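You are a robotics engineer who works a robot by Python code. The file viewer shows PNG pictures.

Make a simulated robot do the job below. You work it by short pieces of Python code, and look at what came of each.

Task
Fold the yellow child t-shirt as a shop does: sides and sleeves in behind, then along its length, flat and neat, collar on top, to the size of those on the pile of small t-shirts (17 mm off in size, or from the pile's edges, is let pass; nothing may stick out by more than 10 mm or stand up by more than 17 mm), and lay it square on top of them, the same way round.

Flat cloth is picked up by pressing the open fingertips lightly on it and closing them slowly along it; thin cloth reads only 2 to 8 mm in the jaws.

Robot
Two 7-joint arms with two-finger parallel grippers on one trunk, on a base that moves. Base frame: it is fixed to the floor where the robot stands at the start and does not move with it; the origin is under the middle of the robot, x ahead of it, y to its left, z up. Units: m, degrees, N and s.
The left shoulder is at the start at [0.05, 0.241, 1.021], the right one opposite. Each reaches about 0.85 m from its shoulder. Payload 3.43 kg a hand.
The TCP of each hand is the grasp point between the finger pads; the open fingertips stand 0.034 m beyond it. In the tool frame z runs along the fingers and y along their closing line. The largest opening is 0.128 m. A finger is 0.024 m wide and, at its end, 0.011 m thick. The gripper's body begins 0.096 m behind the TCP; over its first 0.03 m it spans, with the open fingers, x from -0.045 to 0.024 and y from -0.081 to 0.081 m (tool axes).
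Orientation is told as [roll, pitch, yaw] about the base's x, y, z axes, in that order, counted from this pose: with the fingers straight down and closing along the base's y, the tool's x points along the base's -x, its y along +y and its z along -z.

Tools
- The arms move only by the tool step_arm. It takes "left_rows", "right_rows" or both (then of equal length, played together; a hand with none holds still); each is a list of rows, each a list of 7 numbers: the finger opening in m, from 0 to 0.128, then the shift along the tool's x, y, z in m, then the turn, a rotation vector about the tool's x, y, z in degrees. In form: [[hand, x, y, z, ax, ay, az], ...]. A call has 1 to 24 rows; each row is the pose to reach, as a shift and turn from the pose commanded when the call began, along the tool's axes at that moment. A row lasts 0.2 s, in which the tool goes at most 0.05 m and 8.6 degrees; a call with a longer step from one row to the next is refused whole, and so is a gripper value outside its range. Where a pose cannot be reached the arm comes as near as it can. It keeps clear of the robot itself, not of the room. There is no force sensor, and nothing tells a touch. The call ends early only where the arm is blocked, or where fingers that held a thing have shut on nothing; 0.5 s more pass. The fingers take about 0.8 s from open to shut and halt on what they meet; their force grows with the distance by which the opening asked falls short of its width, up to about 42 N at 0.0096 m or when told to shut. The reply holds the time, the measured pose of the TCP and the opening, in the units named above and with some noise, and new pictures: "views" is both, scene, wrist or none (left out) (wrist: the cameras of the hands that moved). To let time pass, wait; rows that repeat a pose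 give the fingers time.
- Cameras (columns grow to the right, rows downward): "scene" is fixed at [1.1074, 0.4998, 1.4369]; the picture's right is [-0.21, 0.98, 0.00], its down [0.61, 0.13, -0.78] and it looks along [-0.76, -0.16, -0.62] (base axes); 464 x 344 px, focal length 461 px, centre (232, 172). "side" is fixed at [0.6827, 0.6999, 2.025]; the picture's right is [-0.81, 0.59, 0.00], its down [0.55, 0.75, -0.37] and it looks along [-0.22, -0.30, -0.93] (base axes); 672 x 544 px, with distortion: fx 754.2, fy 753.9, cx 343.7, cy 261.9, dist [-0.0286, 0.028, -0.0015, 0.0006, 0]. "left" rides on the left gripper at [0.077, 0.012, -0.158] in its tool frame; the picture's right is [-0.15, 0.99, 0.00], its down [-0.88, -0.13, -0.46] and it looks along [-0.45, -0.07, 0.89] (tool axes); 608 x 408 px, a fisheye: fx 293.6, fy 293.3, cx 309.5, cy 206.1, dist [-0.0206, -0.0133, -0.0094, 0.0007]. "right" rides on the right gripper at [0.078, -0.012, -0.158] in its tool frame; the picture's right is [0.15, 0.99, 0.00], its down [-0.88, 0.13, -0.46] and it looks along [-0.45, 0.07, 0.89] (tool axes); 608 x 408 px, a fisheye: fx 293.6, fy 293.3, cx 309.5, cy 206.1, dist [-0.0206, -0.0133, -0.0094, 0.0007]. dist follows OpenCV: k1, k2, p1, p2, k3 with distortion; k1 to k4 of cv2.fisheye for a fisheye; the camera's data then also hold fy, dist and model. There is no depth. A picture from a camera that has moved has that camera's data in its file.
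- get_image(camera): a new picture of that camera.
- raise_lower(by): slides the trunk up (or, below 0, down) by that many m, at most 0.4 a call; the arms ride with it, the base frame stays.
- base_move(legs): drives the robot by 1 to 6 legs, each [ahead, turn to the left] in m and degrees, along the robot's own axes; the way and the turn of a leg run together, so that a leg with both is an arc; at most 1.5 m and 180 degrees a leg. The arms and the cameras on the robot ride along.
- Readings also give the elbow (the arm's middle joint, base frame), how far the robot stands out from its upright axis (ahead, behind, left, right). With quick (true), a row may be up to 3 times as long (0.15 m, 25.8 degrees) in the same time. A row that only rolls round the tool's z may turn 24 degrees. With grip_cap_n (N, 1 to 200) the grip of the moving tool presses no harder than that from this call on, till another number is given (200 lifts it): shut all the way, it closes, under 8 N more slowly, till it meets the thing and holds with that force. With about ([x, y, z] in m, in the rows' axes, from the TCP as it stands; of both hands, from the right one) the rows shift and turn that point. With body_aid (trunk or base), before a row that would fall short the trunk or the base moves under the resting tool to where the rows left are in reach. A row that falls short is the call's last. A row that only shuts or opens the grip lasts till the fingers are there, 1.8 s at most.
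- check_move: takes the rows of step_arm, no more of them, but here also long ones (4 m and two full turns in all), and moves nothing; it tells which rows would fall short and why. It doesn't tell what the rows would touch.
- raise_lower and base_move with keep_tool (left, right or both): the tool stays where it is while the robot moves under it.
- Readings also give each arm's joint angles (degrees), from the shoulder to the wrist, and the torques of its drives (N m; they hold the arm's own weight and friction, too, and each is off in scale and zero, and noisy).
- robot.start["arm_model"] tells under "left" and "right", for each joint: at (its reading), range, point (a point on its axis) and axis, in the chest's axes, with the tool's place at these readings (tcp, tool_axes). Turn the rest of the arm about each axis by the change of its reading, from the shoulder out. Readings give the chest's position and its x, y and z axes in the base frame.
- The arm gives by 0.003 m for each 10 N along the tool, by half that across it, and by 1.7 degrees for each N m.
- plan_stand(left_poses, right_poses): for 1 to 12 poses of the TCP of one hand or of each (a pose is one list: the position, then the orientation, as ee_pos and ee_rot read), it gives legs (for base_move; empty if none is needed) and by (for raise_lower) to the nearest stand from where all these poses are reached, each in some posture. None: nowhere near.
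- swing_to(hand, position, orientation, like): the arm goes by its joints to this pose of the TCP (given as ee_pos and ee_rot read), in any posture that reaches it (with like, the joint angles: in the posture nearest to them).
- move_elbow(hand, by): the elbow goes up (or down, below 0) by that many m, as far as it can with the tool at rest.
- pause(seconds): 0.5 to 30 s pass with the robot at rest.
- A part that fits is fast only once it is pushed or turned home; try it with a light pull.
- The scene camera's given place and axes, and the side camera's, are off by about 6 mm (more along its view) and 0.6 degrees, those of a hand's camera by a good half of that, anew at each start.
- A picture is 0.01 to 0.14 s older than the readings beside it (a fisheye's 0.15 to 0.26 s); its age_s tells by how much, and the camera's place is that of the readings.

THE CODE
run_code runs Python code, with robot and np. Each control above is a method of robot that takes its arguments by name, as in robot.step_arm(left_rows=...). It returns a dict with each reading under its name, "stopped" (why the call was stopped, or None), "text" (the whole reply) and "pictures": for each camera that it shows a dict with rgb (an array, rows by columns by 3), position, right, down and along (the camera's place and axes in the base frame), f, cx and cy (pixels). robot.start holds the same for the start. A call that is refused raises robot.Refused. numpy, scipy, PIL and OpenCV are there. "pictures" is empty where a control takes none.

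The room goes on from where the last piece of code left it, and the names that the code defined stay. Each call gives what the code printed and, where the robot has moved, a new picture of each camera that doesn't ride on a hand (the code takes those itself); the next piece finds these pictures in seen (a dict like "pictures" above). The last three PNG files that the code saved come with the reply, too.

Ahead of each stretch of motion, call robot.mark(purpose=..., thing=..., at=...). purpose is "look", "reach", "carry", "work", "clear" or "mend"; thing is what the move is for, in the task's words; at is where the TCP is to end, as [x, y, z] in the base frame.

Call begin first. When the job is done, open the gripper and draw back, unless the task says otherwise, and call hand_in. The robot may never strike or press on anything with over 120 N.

Request:
begin()

```text
The code runs in /workdir/runs/start0.
t: 0.0
left_ee_pos: [0.3855, 0.471, 1.1324]
left_ee_rot: [-0.1, -0.1, -0.2]
left_gripper_width: 0.128
left_joint angles: [-8.9, 141.8, 12.9, 65.5, 138.6, -107.9, -6.1]
left_joint torques: [7.92, 9.34, 4.03, -3.29, -0.01, 0.17, 0.06]
left_elbow: [0.107, 0.429, 1.262]
right_ee_pos: [0.3663, 0.0672, 1.1097]
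right_ee_rot: [0.1, 0.0, 0.1]
right_gripper_width: 0.128
right_joint angles: [151.2, -8.2, -116.5, 60.2, -22.3, 98.3, -122.0]
right_joint torques: [9.08, 5.93, 2.2, -5.85, 0.06, 0.12, 0.02]
right_elbow: [0.205, -0.179, 1.283]
trunk travel left (down, up): [-0.193, 0.209]
robot x, y, heading: [-0.0007, -0.0003, 0.1]
stands out: [0.43, 0.28, 0.55, 0.3]
chest position: [0.0, -0.0, 1.0213]
chest axes: [[1.0, 0.0, 0.0], [0.0, 1.0, 0.0], [0.0, 0.0, 1.0]]
at 0 s; pictures: scene, side
```

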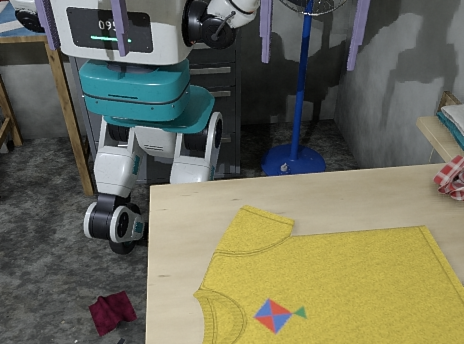

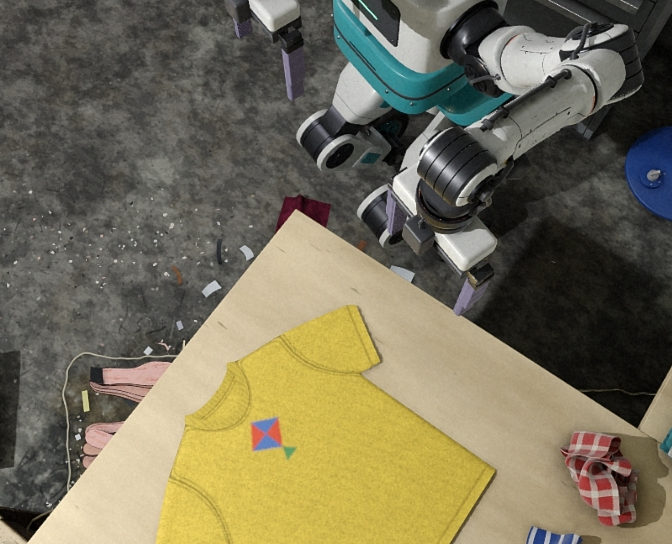

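```python
from PIL import Image
import cv2, json
print(robot.start.keys())
print(robot.start['arm_model'])
print(robot.start.get('text'))
P={}
for c in ['scene','side','left','right']:
    r=robot.get_image(camera=c)
    p=r['pictures'][c]; P[c]=p
    print(c,{k:v for k,v in p.items() if k!='rgb'})
    if c!='scene':
        Image.fromarray(p['rgb']).resize((p['rgb'].shape[1]*2,p['rgb'].shape[0]*2),Image.LANCZOS).save(f'{c}.png')
```

```text
dict_keys(['stopped', 'text', 't', 'left_ee_pos', 'left_ee_rot', 'left_gripper_width', 'left_joint angles', 'left_joint torques', 'left_elbow', 'right_ee_pos', 'right_ee_rot', 'right_gripper_width', 'right_joint angles', 'right_joint torques', 'right_elbow', 'trunk travel left (down, up)', 'robot x, y, heading', 'stands out', 'chest position', 'chest axes', 'pictures', 'arm_model'])
{'left': {'at': [-8.89, 141.78, 12.86, 65.51, 138.6, -107.91, -6.08], 'range': [[-66.0, 170.0], [-23.0, 147.0], [-147.0, 147.0], [2.0, 144.0], [-164.0, 164.0], [-115.0, 115.0], [-172.0, 172.0]], 'point': [[0.05, 0.1768, 0.0], [0.05, 0.2412, 0.0], [0.0613, 0.2987, 0.0722], [0.1073, 0.4295, 0.2403], [0.1922, 0.4515, 0.2842], [0.3852, 0.4714, 0.3471], [0.3853, 0.4713, 0.2921]], 'axis': [[0.0, -1.0, 0.0], [0.988, 0.0, -0.1545], [-0.1214, -0.6187, -0.7762], [0.1267, 0.7659, -0.6304], [-0.9462, -0.0973, -0.3085], [0.1017, -0.9948, 0.0018], [-0.0012, 0.0017, 1.0]], 'slides': [False, False, False, False, False, False, False], 'tcp': [0.3855, 0.471, 0.1111], 'tool_axes': [[-1.0, 0.0042, -0.0012], [0.0042, 1.0, -0.0017], [0.0012, -0.0017, -1.0]]}, 'right': {'at': [151.16, -8.22, -116.46, 60.23, -22.27, 98.32, -121.98], 'range': [[-66.0, 170.0], [-23.0, 147.0], [-147.0, 147.0], [2.0, 144.0], [-164.0, 164.0], [-115.0, 115.0], [-172.0, 172.0]], 'point': [[0.05, -0.1767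, 0.0], [0.05, -0.2411, 0.0], [0.0944, -0.2278, 0.0806], [0.2046, -0.1791, 0.2622], [0.2597, -0.1047, 0.2946], [0.3663, 0.0666, 0.3245], [0.3663, 0.0668, 0.2695]], 'axis': [[0.0, -1.0, 0.0], [0.8759, 0.0, -0.4824], [0.4775, 0.143, 0.8669], [-0.8149, 0.441, 0.3761], [0.5222, 0.8401, 0.1465], [-0.8494, 0.5278, 0.0013], [-0.0001, 0.0023, -1.0]], 'slides': [False, False, False, False, False, False, False], 'tcp': [0.3663, 0.0672, 0.0885], 'tool_axes': [[-1.0, -0.0022, 0.0001], [-0.0022, 1.0, 0.0023], [-0.0001, 0.0023, -1.0]]}}
t: 0.0
left_ee_pos: [0.3855, 0.471, 1.1324]
left_ee_rot: [-0.1, -0.1, -0.2]
left_gripper_width: 0.128
left_joint angles: [-8.9, 141.8, 12.9, 65.5, 138.6, -107.9, -6.1]
left_joint torques: [7.92, 9.34, 4.03, -3.29, -0.01, 0.17, 0.06]
left_elbow: [0.107, 0.429, 1.262]
right_ee_pos: [0.3663, 0.0672, 1.1097]
right_ee_rot: [0.1, 0.0, 0.1]
right_gripper_width: 0.128
right_joint angles: [151.2, -8.2, -116.5, 60.2, -22.3, 98.3, -122.0]
right_joint torques: [9.08, 5.93, 2.2, -5.85, 0.06, 0.12, 0.02]
right_elbow: [0.205, -0.179, 1.283]
trunk travel left (down, up): [-0.193, 0.209]
robot x, y, heading: [-0.0007, -0.0003, 0.1]
stands out: [0.43, 0.28, 0.55, 0.3]
chest position: [0.0, -0.0, 1.0213]
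chest axes: [[1.0, 0.0, 0.0], [0.0, 1.0, 0.0], [0.0, 0.0, 1.0]]
scene {'position': array([1.1074, 0.4998, 1.4369]), 'right': array([-0.211 ,  0.9775,  0.    ]), 'down': array([ 0.6097,  0.1316, -0.7816]), 'along': array([-0.764 , -0.1649, -0.6238]), 'f': 460.7, 'cx': 232.0, 'cy': 172.0, 'age_s': 0.083}
side {'position': array([0.6827, 0.6999, 2.025 ]), 'right': array([-0.8051,  0.5931,  0.    ]), 'down': array([ 0.5511,  0.748 , -0.3698]), 'along': array([-0.2193, -0.2977, -0.9291]), 'f': 754.2, 'cx': 343.7, 'cy': 261.9, 'fy': 753.9, 'dist': array([-0.0286,  0.028 , -0.0015,  0.0006,  0.    ]), 'model': 'radial', 'age_s': 0.076}
left {'position': array([0.3071, 0.4826, 1.2916]), 'right': array([ 0.1509,  0.9886, -0.0014]), 'down': array([ 0.8796, -0.1337,  0.4566]), 'along': array([ 0.4512, -0.0701, -0.8897]), 'f': 293.6, 'cx': 309.5, 'cy': 206.1, 'fy': 293.3, 'dist': array([-0.0206, -0.0133, -0.0094,  0.0007]), 'model': 'fisheye', 'age_s': 0.195}
right {'position': array([0.2897, 0.0565, 1.2682]), 'right': array([-0.1482,  0.9889,  0.0026]), 'down': array([0.8806, 0.1308, 0.4556]), 'along': array([ 0.4502,  0.0697, -0.8902]), 'f': 293.6, 'cx': 309.5, 'cy': 206.1, 'fy': 293.3, 'dist': array([-0.0206, -0.0133, -0.0094,  0.0007]), 'model': 'fisheye', 'age_s': 0.176}
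at 0 s; pictures: side.png, left.png, right.png
```

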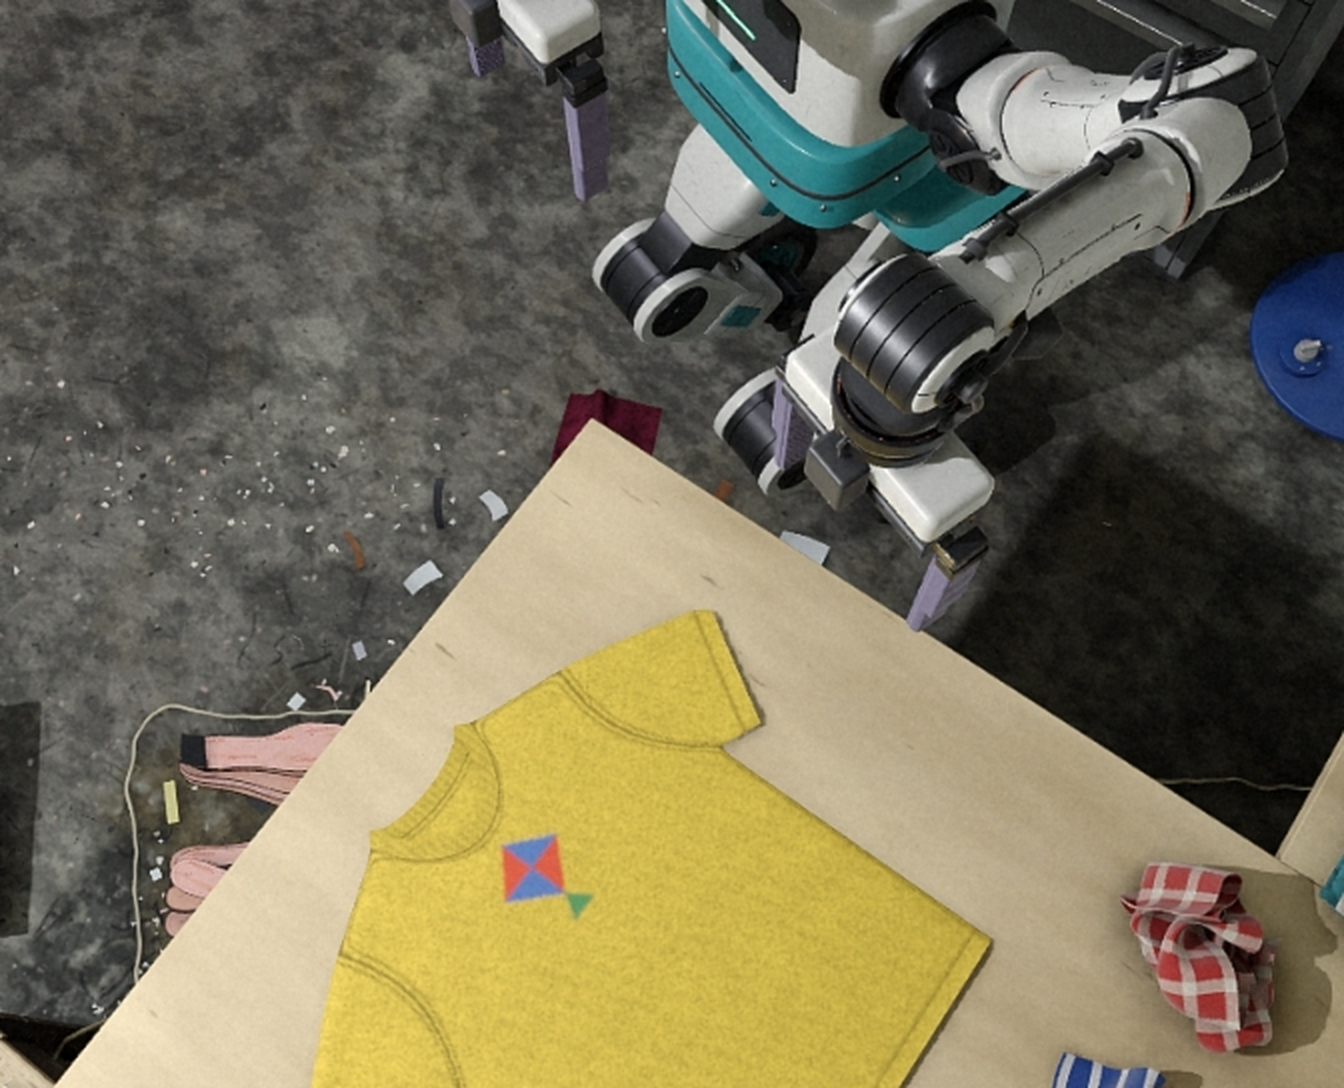

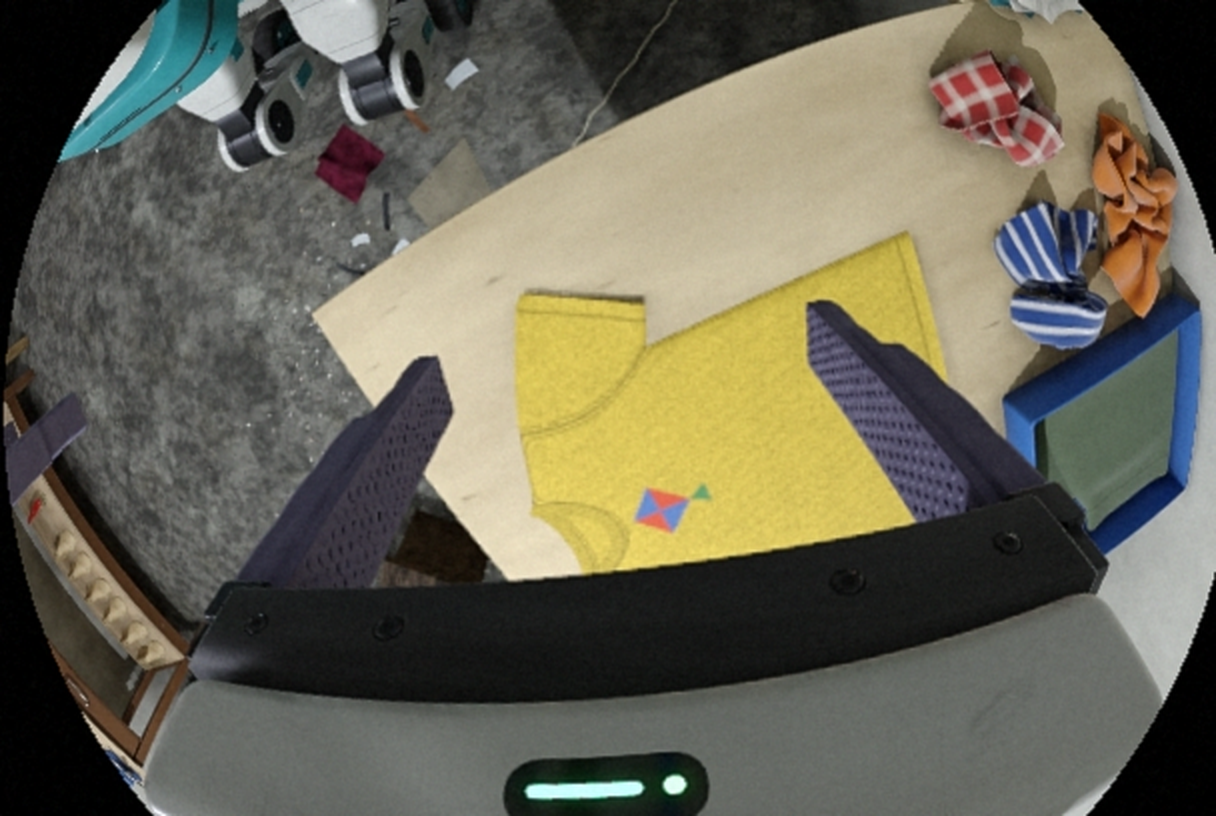

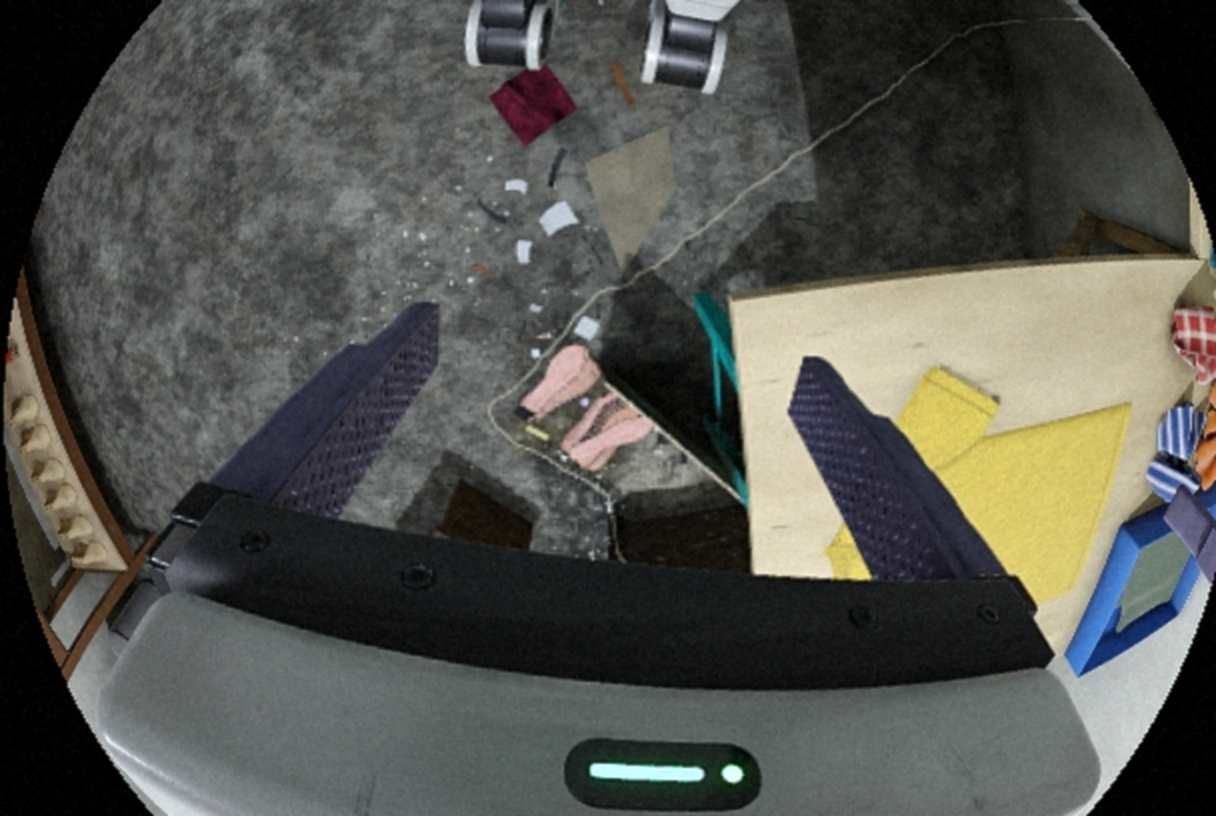

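```python
from scipy.spatial.transform import Rotation as Rot
np.set_printoptions(precision=4,suppress=True,linewidth=160)
def camR(p): return np.array([p['right'],p['down'],p['along']])
def Kof(p): return np.array([[p['f'],0,p['cx']],[0,p.get('fy',p['f']),p['cy']],[0,0,1.]])
def proj(p,X):
    X=np.atleast_2d(np.array(X,float)); c=(X-p['position'])@camR(p).T
    fx=p['f'];fy=p.get('fy',fx)
    if p.get('model')=='fisheye':
        r=np.hypot(c[:,0],c[:,1]); th=np.arctan2(r,c[:,2]); k=p['dist']
        td=th*(1+k[0]*th**2+k[1]*th**4+k[2]*th**6+k[3]*th**8)
        s=td/np.maximum(r,1e-9); x=c[:,0]*s;y=c[:,1]*s
        x[th>1.35]=1e3
    else:
        x=c[:,0]/c[:,2];y=c[:,1]/c[:,2]
        if 'dist' in p:
            k1,k2,p1,p2,k3=p['dist']; r2=x*x+y*y; f=1+k1*r2+k2*r2**2+k3*r2**3
            x,y=x*f+2*p1*x*y+p2*(r2+2*x*x), y*f+p1*(r2+2*y*y)+2*p2*x*y
        x[c[:,2]<0]=1e3
    return np.stack([fx*x+p['cx'],fy*y+p['cy']],1)
def ray(p,uv):
    uv=np.array(uv,float).reshape(-1,1,2)
    if p.get('model')=='fisheye': n=cv2.fisheye.undistortPoints(uv,Kof(p),np.array(p['dist']))
    else: n=cv2.undistortPoints(uv,Kof(p),np.array(p.get('dist',np.zeros(5))))
    n=n.reshape(-1,2); d=np.c_[n,np.ones(len(n))]@camR(p)
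    return d/np.linalg.norm(d,axis=1)[:,None]
def onz(p,uv,z):
    d=ray(p,uv); t=(z-p['position'][2])/d[:,2]; return p['position']+d*t[:,None]
def tri(obs):
    A=np.zeros((3,3));b=np.zeros(3)
    for p,uv in obs:
        d=ray(p,uv)[0];M=np.eye(3)-np.outer(d,d);A+=M;b+=M@p['position']
    X=np.linalg.solve(A,b); return X,[np.round(proj(p,X)[0]-uv,1) for p,uv in obs]
def ortho(p,z,xr,yr,res=0.001,grid=0.05,name=None):
    # picture: up = +x, left = +y
    xs=np.arange(xr[1],xr[0],-res); ys=np.arange(yr[1],yr[0],-res)
    XX,YY=np.meshgrid(xs,ys,indexing='ij')
    uv=proj(p,np.c_[XX.ravel(),YY.ravel(),np.full(XX.size,z)]).reshape(XX.shape+(2,)).astype(np.float32)
    im=cv2.remap(p['rgb'],uv[...,0],uv[...,1],cv2.INTER_CUBIC)
    if grid:
        ov=im.copy()
        for x in np.arange(np.ceil(xr[0]/grid)*grid,xr[1],grid):
            r=int(round((xr[1]-x)/res)); cv2.line(ov,(0,r),(im.shape[1],r),(0,255,255),1)
        for y in np.arange(np.ceil(yr[0]/grid)*grid,yr[1],grid):
            c=int(round((yr[1]-y)/res)); cv2.line(ov,(c,0),(c,im.shape[0]),(0,255,255),1)
        im=cv2.addWeighted(im,0.75,ov,0.25,0)
        for x in np.arange(np.ceil(xr[0]/grid)*grid,xr[1],grid):
            r=int(round((xr[1]-x)/res)); cv2.putText(im,f'{x:.2f}',(2,r+4),0,0.4,(255,0,0),1,cv2.LINE_AA)
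        for y in np.arange(np.ceil(yr[0]/grid)*grid,yr[1],grid):
            c=int(round((yr[1]-y)/res)); cv2.putText(im,f'{y:.2f}',(c-14,12),0,0.4,(255,0,0),1,cv2.LINE_AA)
    if name: Image.fromarray(im).save(name)
    return im
def big(p,name,s=2,box=None):
    im=p['rgb']
    if box: im=im[box[1]:box[3],box[0]:box[2]]
    Image.fromarray(im).resize((im.shape[1]*s,im.shape[0]*s),Image.BICUBIC).save(name)
P0=dict(P)
h=lambda u,v:(u/2-0.25,v/2-0.25)
print('table corner',tri([(P['scene'],(150,185)),(P['side'],h(592,418)),(P['left'],h(312,315)),(P['right'],h(730,298))]))
print('hem',tri([(P['scene'],(426,225.5)),(P['side'],h(992,940)),(P['left'],h(908,232)),(P['right'],h(1131,403))]))
print('armpit',tri([(P['scene'],(291,236)),(P['side'],h(723,748)),(P['left'],h(646,346)),(P['right'],h(985,436))]))
print('sleeve',tri([(P['scene'],(245,205)),(P['side'],h(714,611)),(P['left'],h(520,295)),(P['right'],h(935,367))]))
print('kite',tri([(P['scene'],(273,315)),(P['side'],h(533,868)),(P['left'],h(661,510))]))
big(P['scene'],'scene.png',3)
```

```text
table corner (array([0.4053, 0.1692, 0.7997]), [array([ 0.4, -0.7]), array([-2.8, -0.6]), array([ 1.2, -1. ]), array([ 0.5, -0.6])])
hem (array([0.413 , 0.7325, 0.803 ]), [array([ 0.1, -0.2]), array([-2. , -0.2]), array([1.3, 0.3]), array([ 0.1, -1. ])])
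armpit (array([0.4926, 0.4816, 0.8028]), [array([ 0.4, -1.2]), array([-3.2, -0.4]), array([ 2.3, -0.3]), array([-0.3, -1.3])])
sleeve (array([0.4282, 0.3813, 0.8049]), [array([ 0.6, -1.3]), array([-3.7, -0.7]), array([ 2.7, -0.3]), array([-0.2, -1.7])])
kite (array([0.6719, 0.4719, 0.8028]), [array([-0.4, -0.7]), array([-1.5, -0.1]), array([ 1.1, -0.8])])
at 0 s; pictures: scene.png
```

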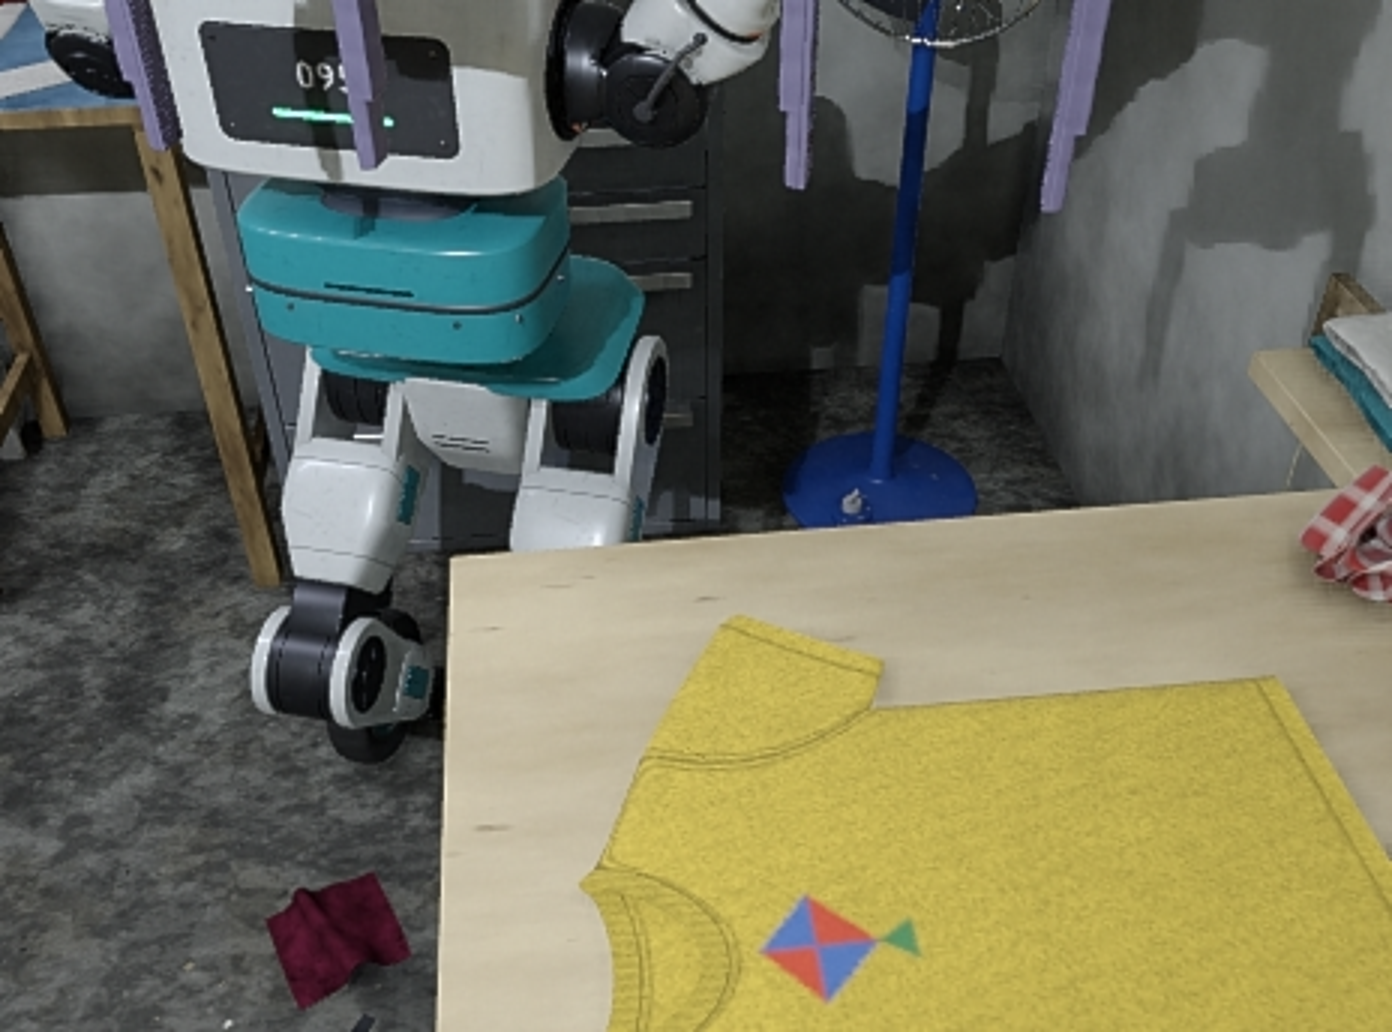

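```python
a=ortho(P['side'],0.80,(-0.1,1.3),(0.0,1.4),res=0.0015,grid=0.1,name='o1.png')
a=ortho(P['left'],0.80,(-0.1,1.3),(0.0,1.4),res=0.0015,grid=0.1,name='o2.png')
a=ortho(P['right'],0.80,(-0.1,1.3),(0.0,1.4),res=0.0015,grid=0.1,name='o3.png')
```

```text
at 0 s; pictures: o1.png, o2.png, o3.png
```

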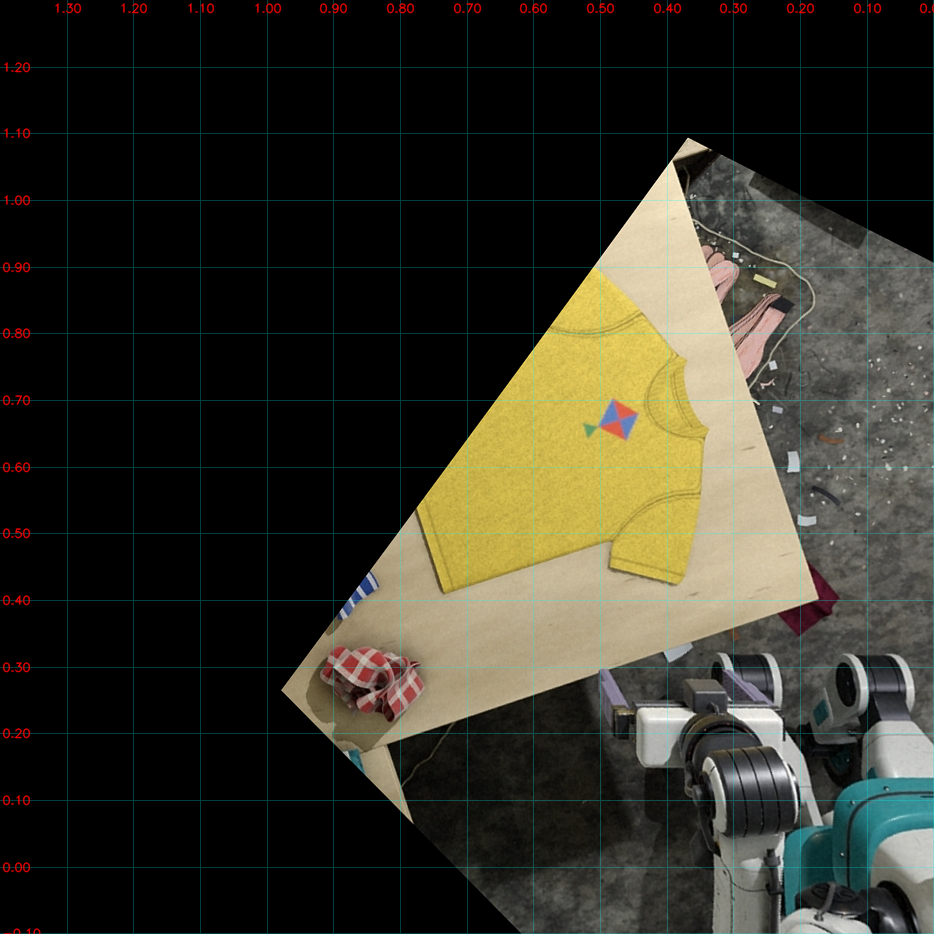

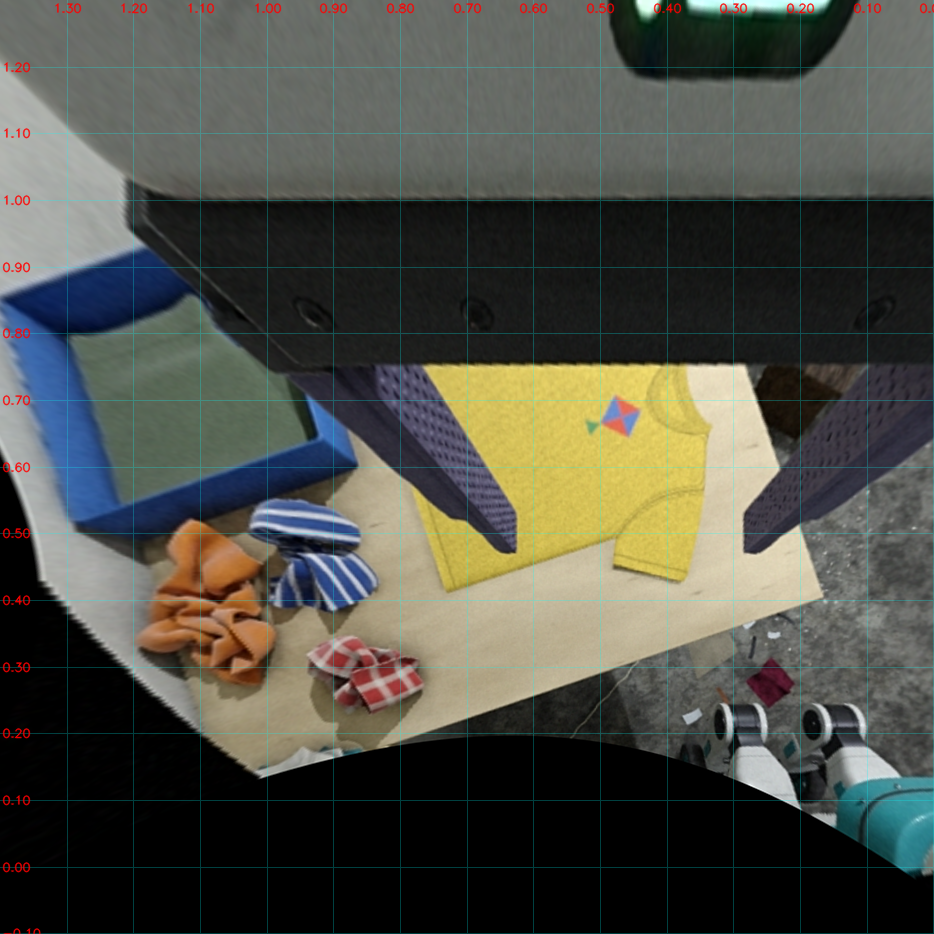

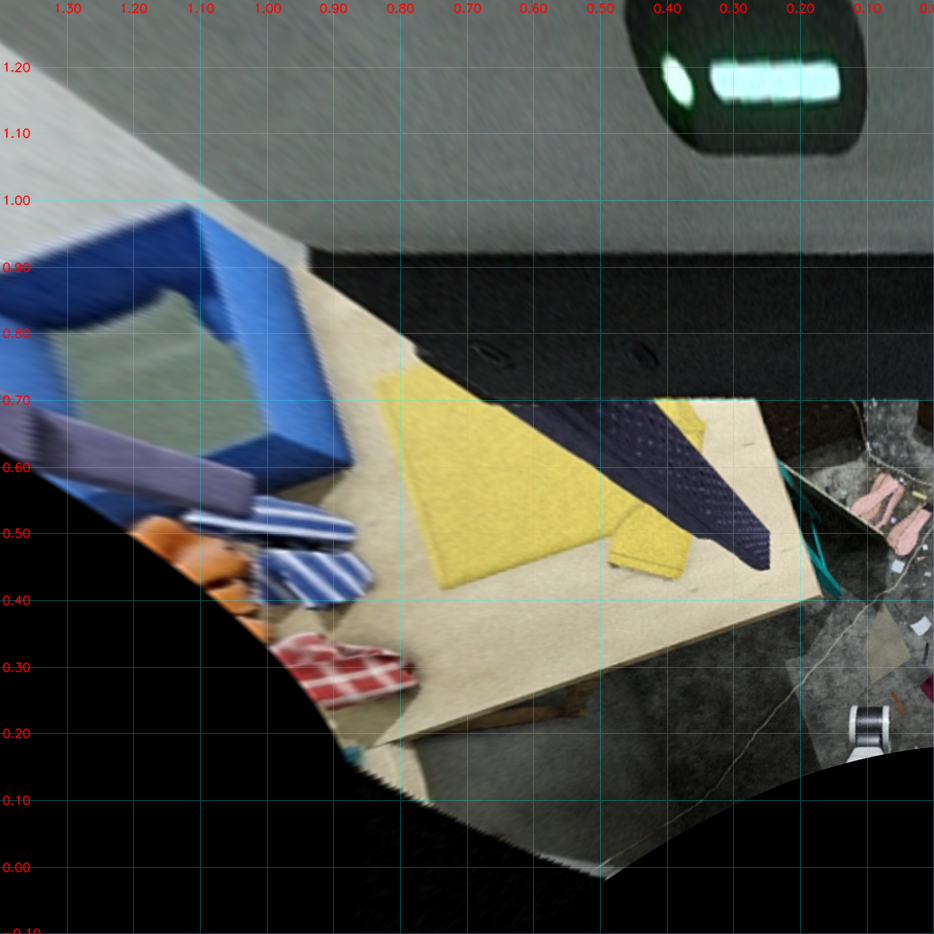

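```python
t3=lambda u,v:(u/3-1/3,v/3-1/3)
print('fan base',tri([(P['scene'],t3(852,497)),(P['side'],h(1305,350))]))
print('fan pole',onz(P['scene'],t3(882,478),0.05))
print('shelf corner',onz(P['scene'],[t3(1254,352),t3(1310,348),t3(1360,480)],0.80))
print('shelf edge side',onz(P['side'],[h(1283,858),h(1343,745)],0.80))
print('wall floor',onz(P['scene'],[t3(1003,357),t3(1075,500),t3(725,373),t3(100,415)],0.0))
print('cabinet',onz(P['scene'],[t3(720,530),t3(400,550),t3(270,585)],0.0))
print('table edge', onz(P['side'],[h(592,418),h(1283,858),h(60,1080)],0.80))
big(P['scene'],'a.png',8,(384,60,464,220))
big(P['left'],'b.png',5,(440,0,608,290))
big(P['right'],'c.png',5,(480,60,608,350))
```

```text
fan base (array([-0.6793,  0.3794,  0.0604]), [array([1.6, 0.6]), array([-1.5, -2.4])])
fan pole [[-0.7582  0.4127  0.05  ]]
shelf corner [[ 0.0007  0.7559  0.8   ]
 [-0.0165  0.8043  0.8   ]
 [ 0.1761  0.8172  0.8   ]]
shelf edge side [[0.1793 0.8258 0.8   ]
 [0.0733 0.7887 0.8   ]]
wall floor [[-1.2671  0.5976  0.    ]
 [-0.8325  0.7357  0.    ]
 [-1.0963  0.0791  0.    ]
 [-0.7146 -1.0151  0.    ]]
cabinet [[-0.6269  0.1642  0.    ]
 [-0.4674 -0.3318  0.    ]
 [-0.3437 -0.4992  0.    ]]
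table edge [[0.402  0.1734 0.8   ]
 [0.1793 0.8258 0.8   ]
 [1.0544 0.3916 0.8   ]]
at 0 s; pictures: a.png, b.png, c.png
```

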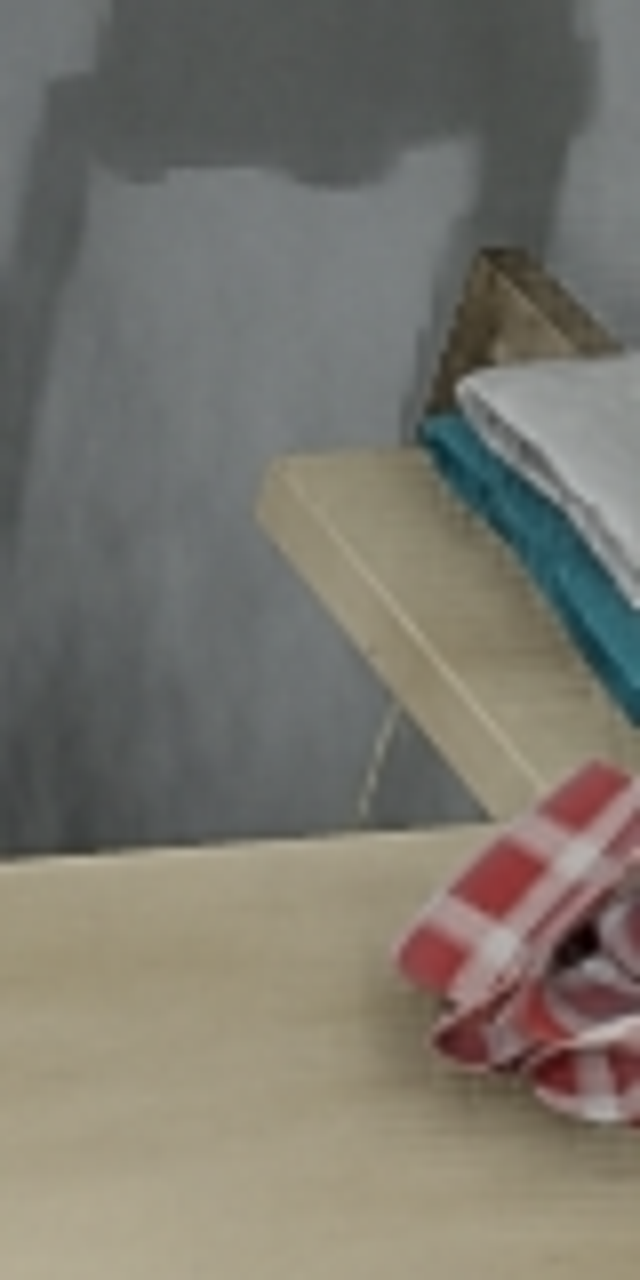

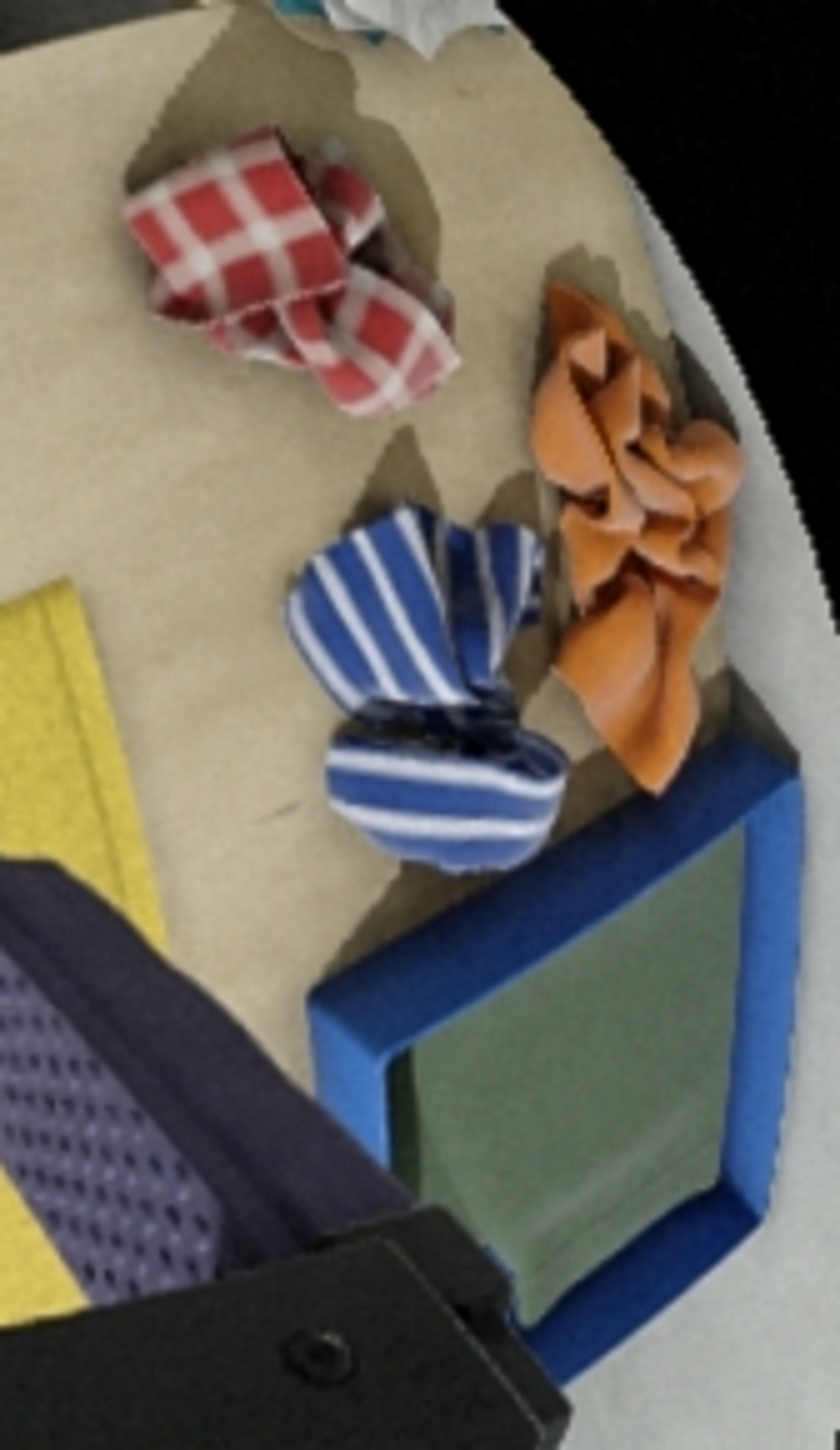

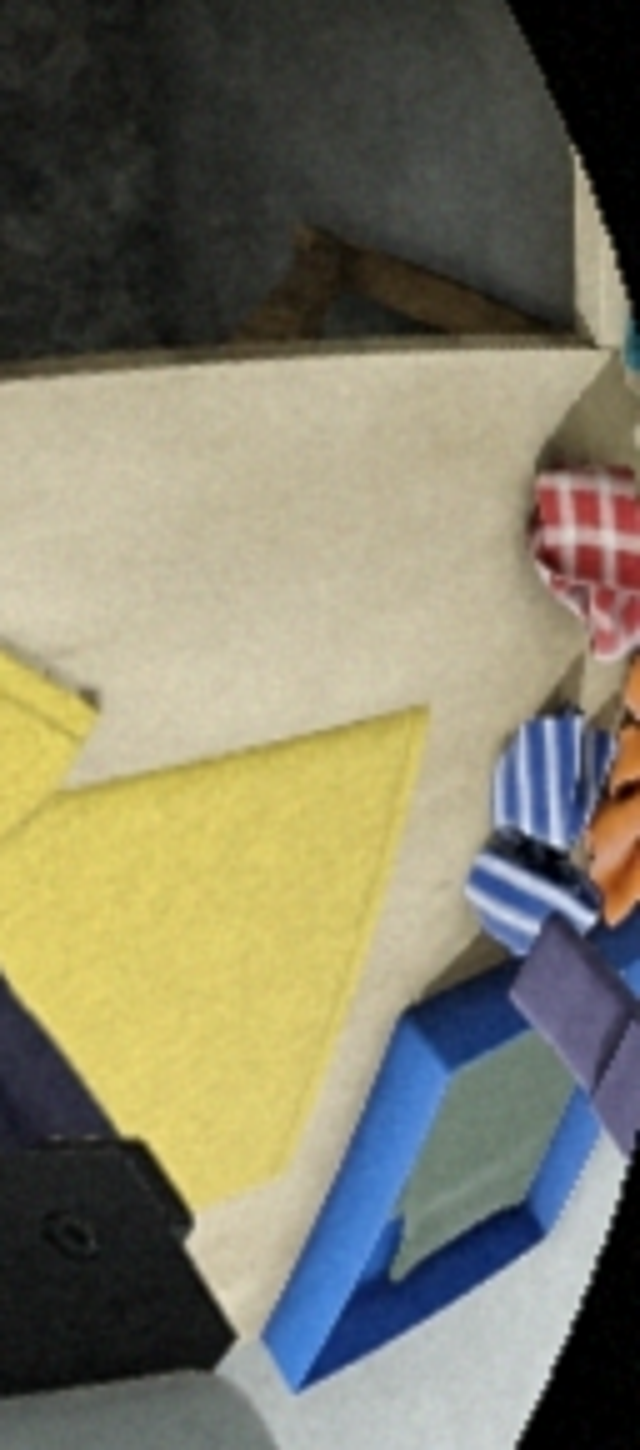

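```python
from scipy.optimize import least_squares
AM=robot.start['arm_model']
R0=np.diag([-1.,1,-1])
def rpy2R(r): return Rot.from_euler('xyz',r,degrees=True).as_matrix()@R0
def R2rpy(R): return Rot.from_matrix(R@R0.T).as_euler('xyz',degrees=True)
def fk(hand,q,full=False):
    m=AM[hand]; R=np.eye(3); t=np.zeros(3); pts=[]
    for i in range(7):
        a=np.array(m['axis'][i]);a/=np.linalg.norm(a); p=np.array(m['point'][i])
        pts.append(R@p+t)
        Ri=Rot.from_rotvec(a*np.radians(q[i]-m['at'][i])).as_matrix()
        t=t+R@(p-Ri@p); R=R@Ri
    out=(R@np.array(m['tcp'])+t, R@np.array(m['tool_axes']).T)
    return out+(np.array(pts),) if full else out
for hd in ['left','right']:
    p,R,pts=fk(hd,AM[hd]['at'],True); print(p,R2rpy(R),np.linalg.norm(pts[3]-pts[1]),np.linalg.norm(pts[5]-pts[3]),np.linalg.norm(pts[5]-pts[1]))
    q=list(AM[hd]['at'])
    for e in [2,10,20,40]:
        q[3]=e; pts=fk(hd,q,True)[2]; print(e,np.linalg.norm(pts[5]-pts[1]))
TH=np.radians(18.7); TO=np.array([0.404,0.170,0.])
RT=Rot.from_euler('z',TH).as_matrix()
def T2B(p): return np.array(p,float)@RT.T+TO
def B2T(p): return (np.array(p,float)-TO)@RT
def camT(p):
    q=dict(p); q['position']=B2T(p['position'])
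    for k in ['right','down','along']: q[k]=np.array(p[k])@RT
    return q
for c in ['side','left','scene']: ortho(camT(P0[c]),0.802,(-0.25,0.8),(-0.05,1.0),res=0.001,name=f'o_{c}.png')
```

```text
[0.3855 0.471  0.1111] [-0.0973 -0.069  -0.2406] 0.31061917197751976 0.3006497297520821 0.5346302367057068
2 0.610564508082572
10 0.611123763245764
20 0.6076381358688647
40 0.5868589541719823
[0.3663 0.0672 0.0885] [0.1318 0.0056 0.1261] 0.3106348338483629 0.300660389808834 0.5477455887544874
2 0.610589549832289
10 0.6111506439353546
20 0.607667131139681
40 0.5868915057521986
at 0 s; pictures: o_side.png, o_left.png, o_scene.png
```

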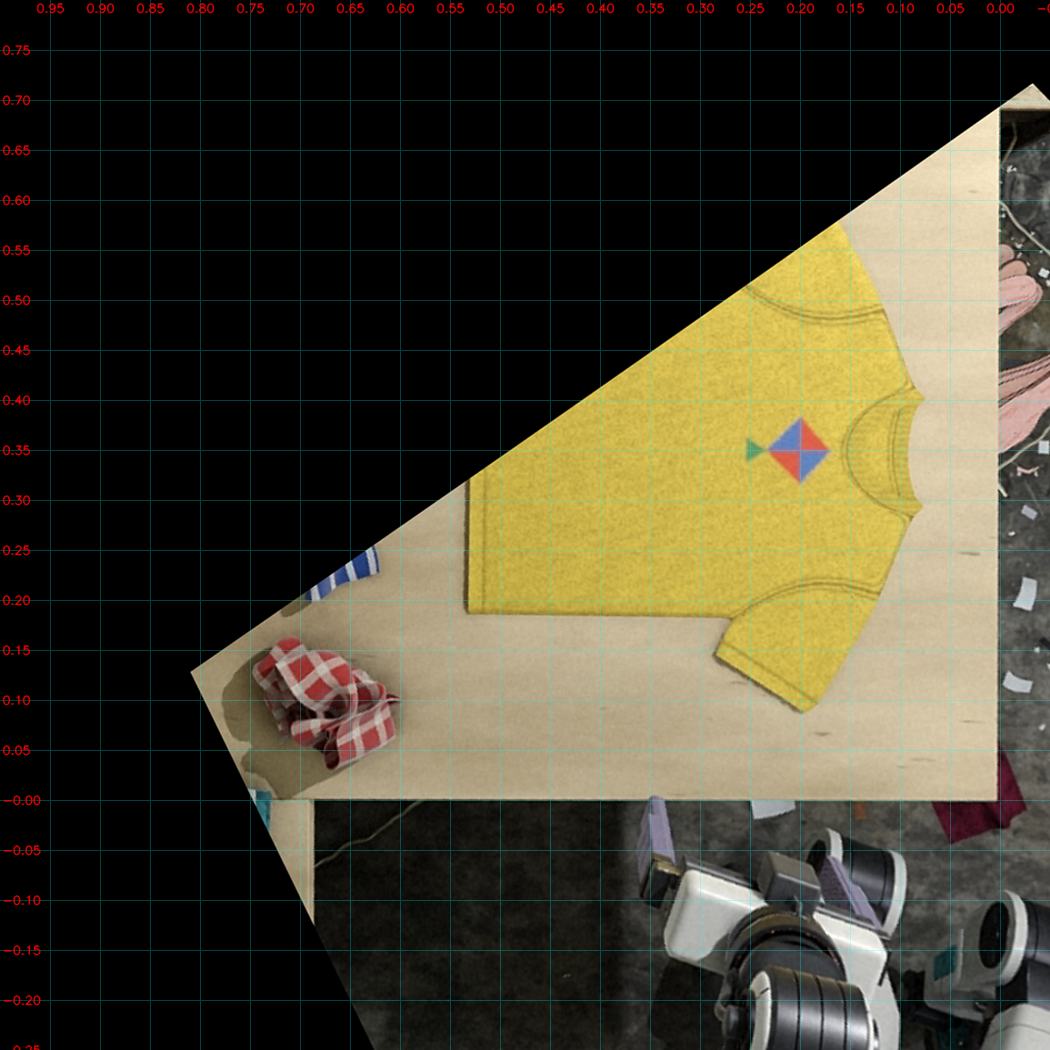

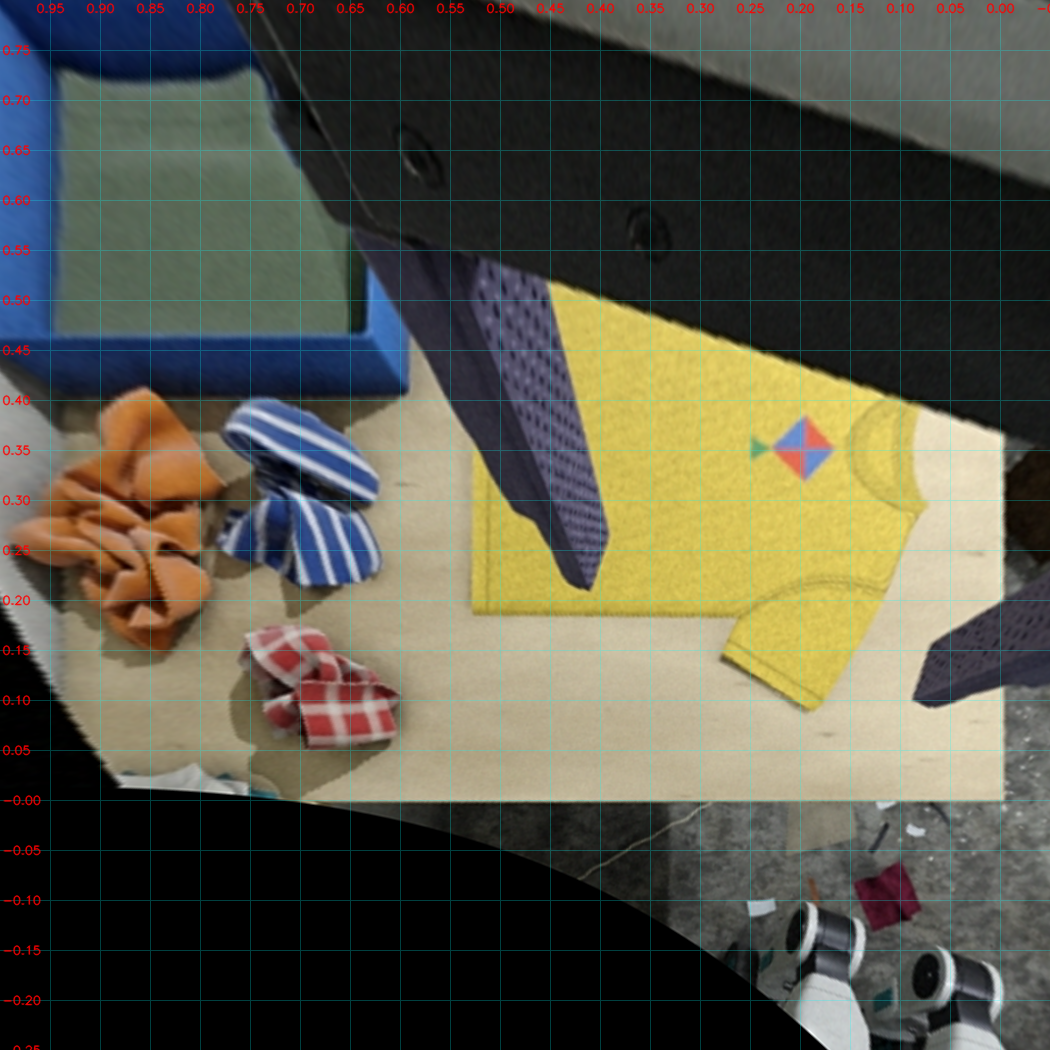

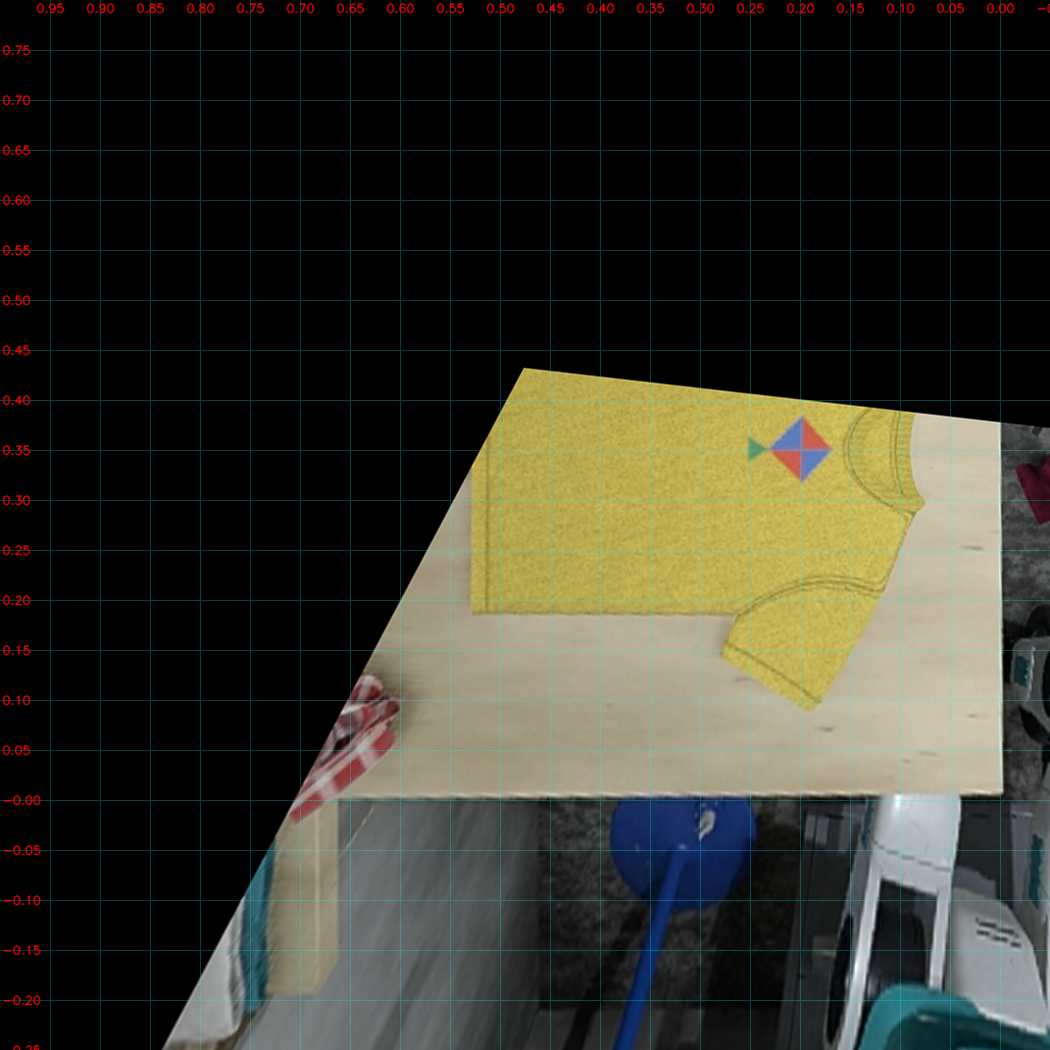

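```python
PT={c:camT(P0[c]) for c in P0}
print('teal foot',onz(PT['right'],[h(700,297),h(708,420)],0.0))
print('wood foot',onz(PT['right'],[h(1085,213)],0.0))
print('knee R',tri([(P0['scene'],t3(365,670)),(P0['side'],h(678,313)),(P0['left'],h(280,122))]))
print('teal corner',tri([(P0['scene'],t3(519,319)),(P0['side'],h(895,179))]))
print('teal front screw',tri([(P0['scene'],t3(457,325)),(P0['side'],h(823,208))]))
big(P0['right'],'c.png',5,(220,100,420,300))
r=robot.get_image(camera='scene'); print(r['text'])
```

```text
teal foot [[0.2392 0.0472 0.    ]
 [0.5534 0.0285 0.    ]]
wood foot [[0.1106 1.2008 0.    ]]
knee R (array([ 0.1323, -0.0776,  0.3658]), [array([ 1.1, -0.1]), array([-2.2, -2.4]), array([ 1.3, -0.4])])
teal corner (array([-0.0147,  0.0924,  0.736 ]), [array([4.7, 1.7]), array([-4.6, -5.5])])
teal front screw (array([0.0903, 0.0853, 0.7851]), [array([9.9, 3.2]), array([ -9.7, -10.4])])
taken
at 0 s; pictures: c.png
```

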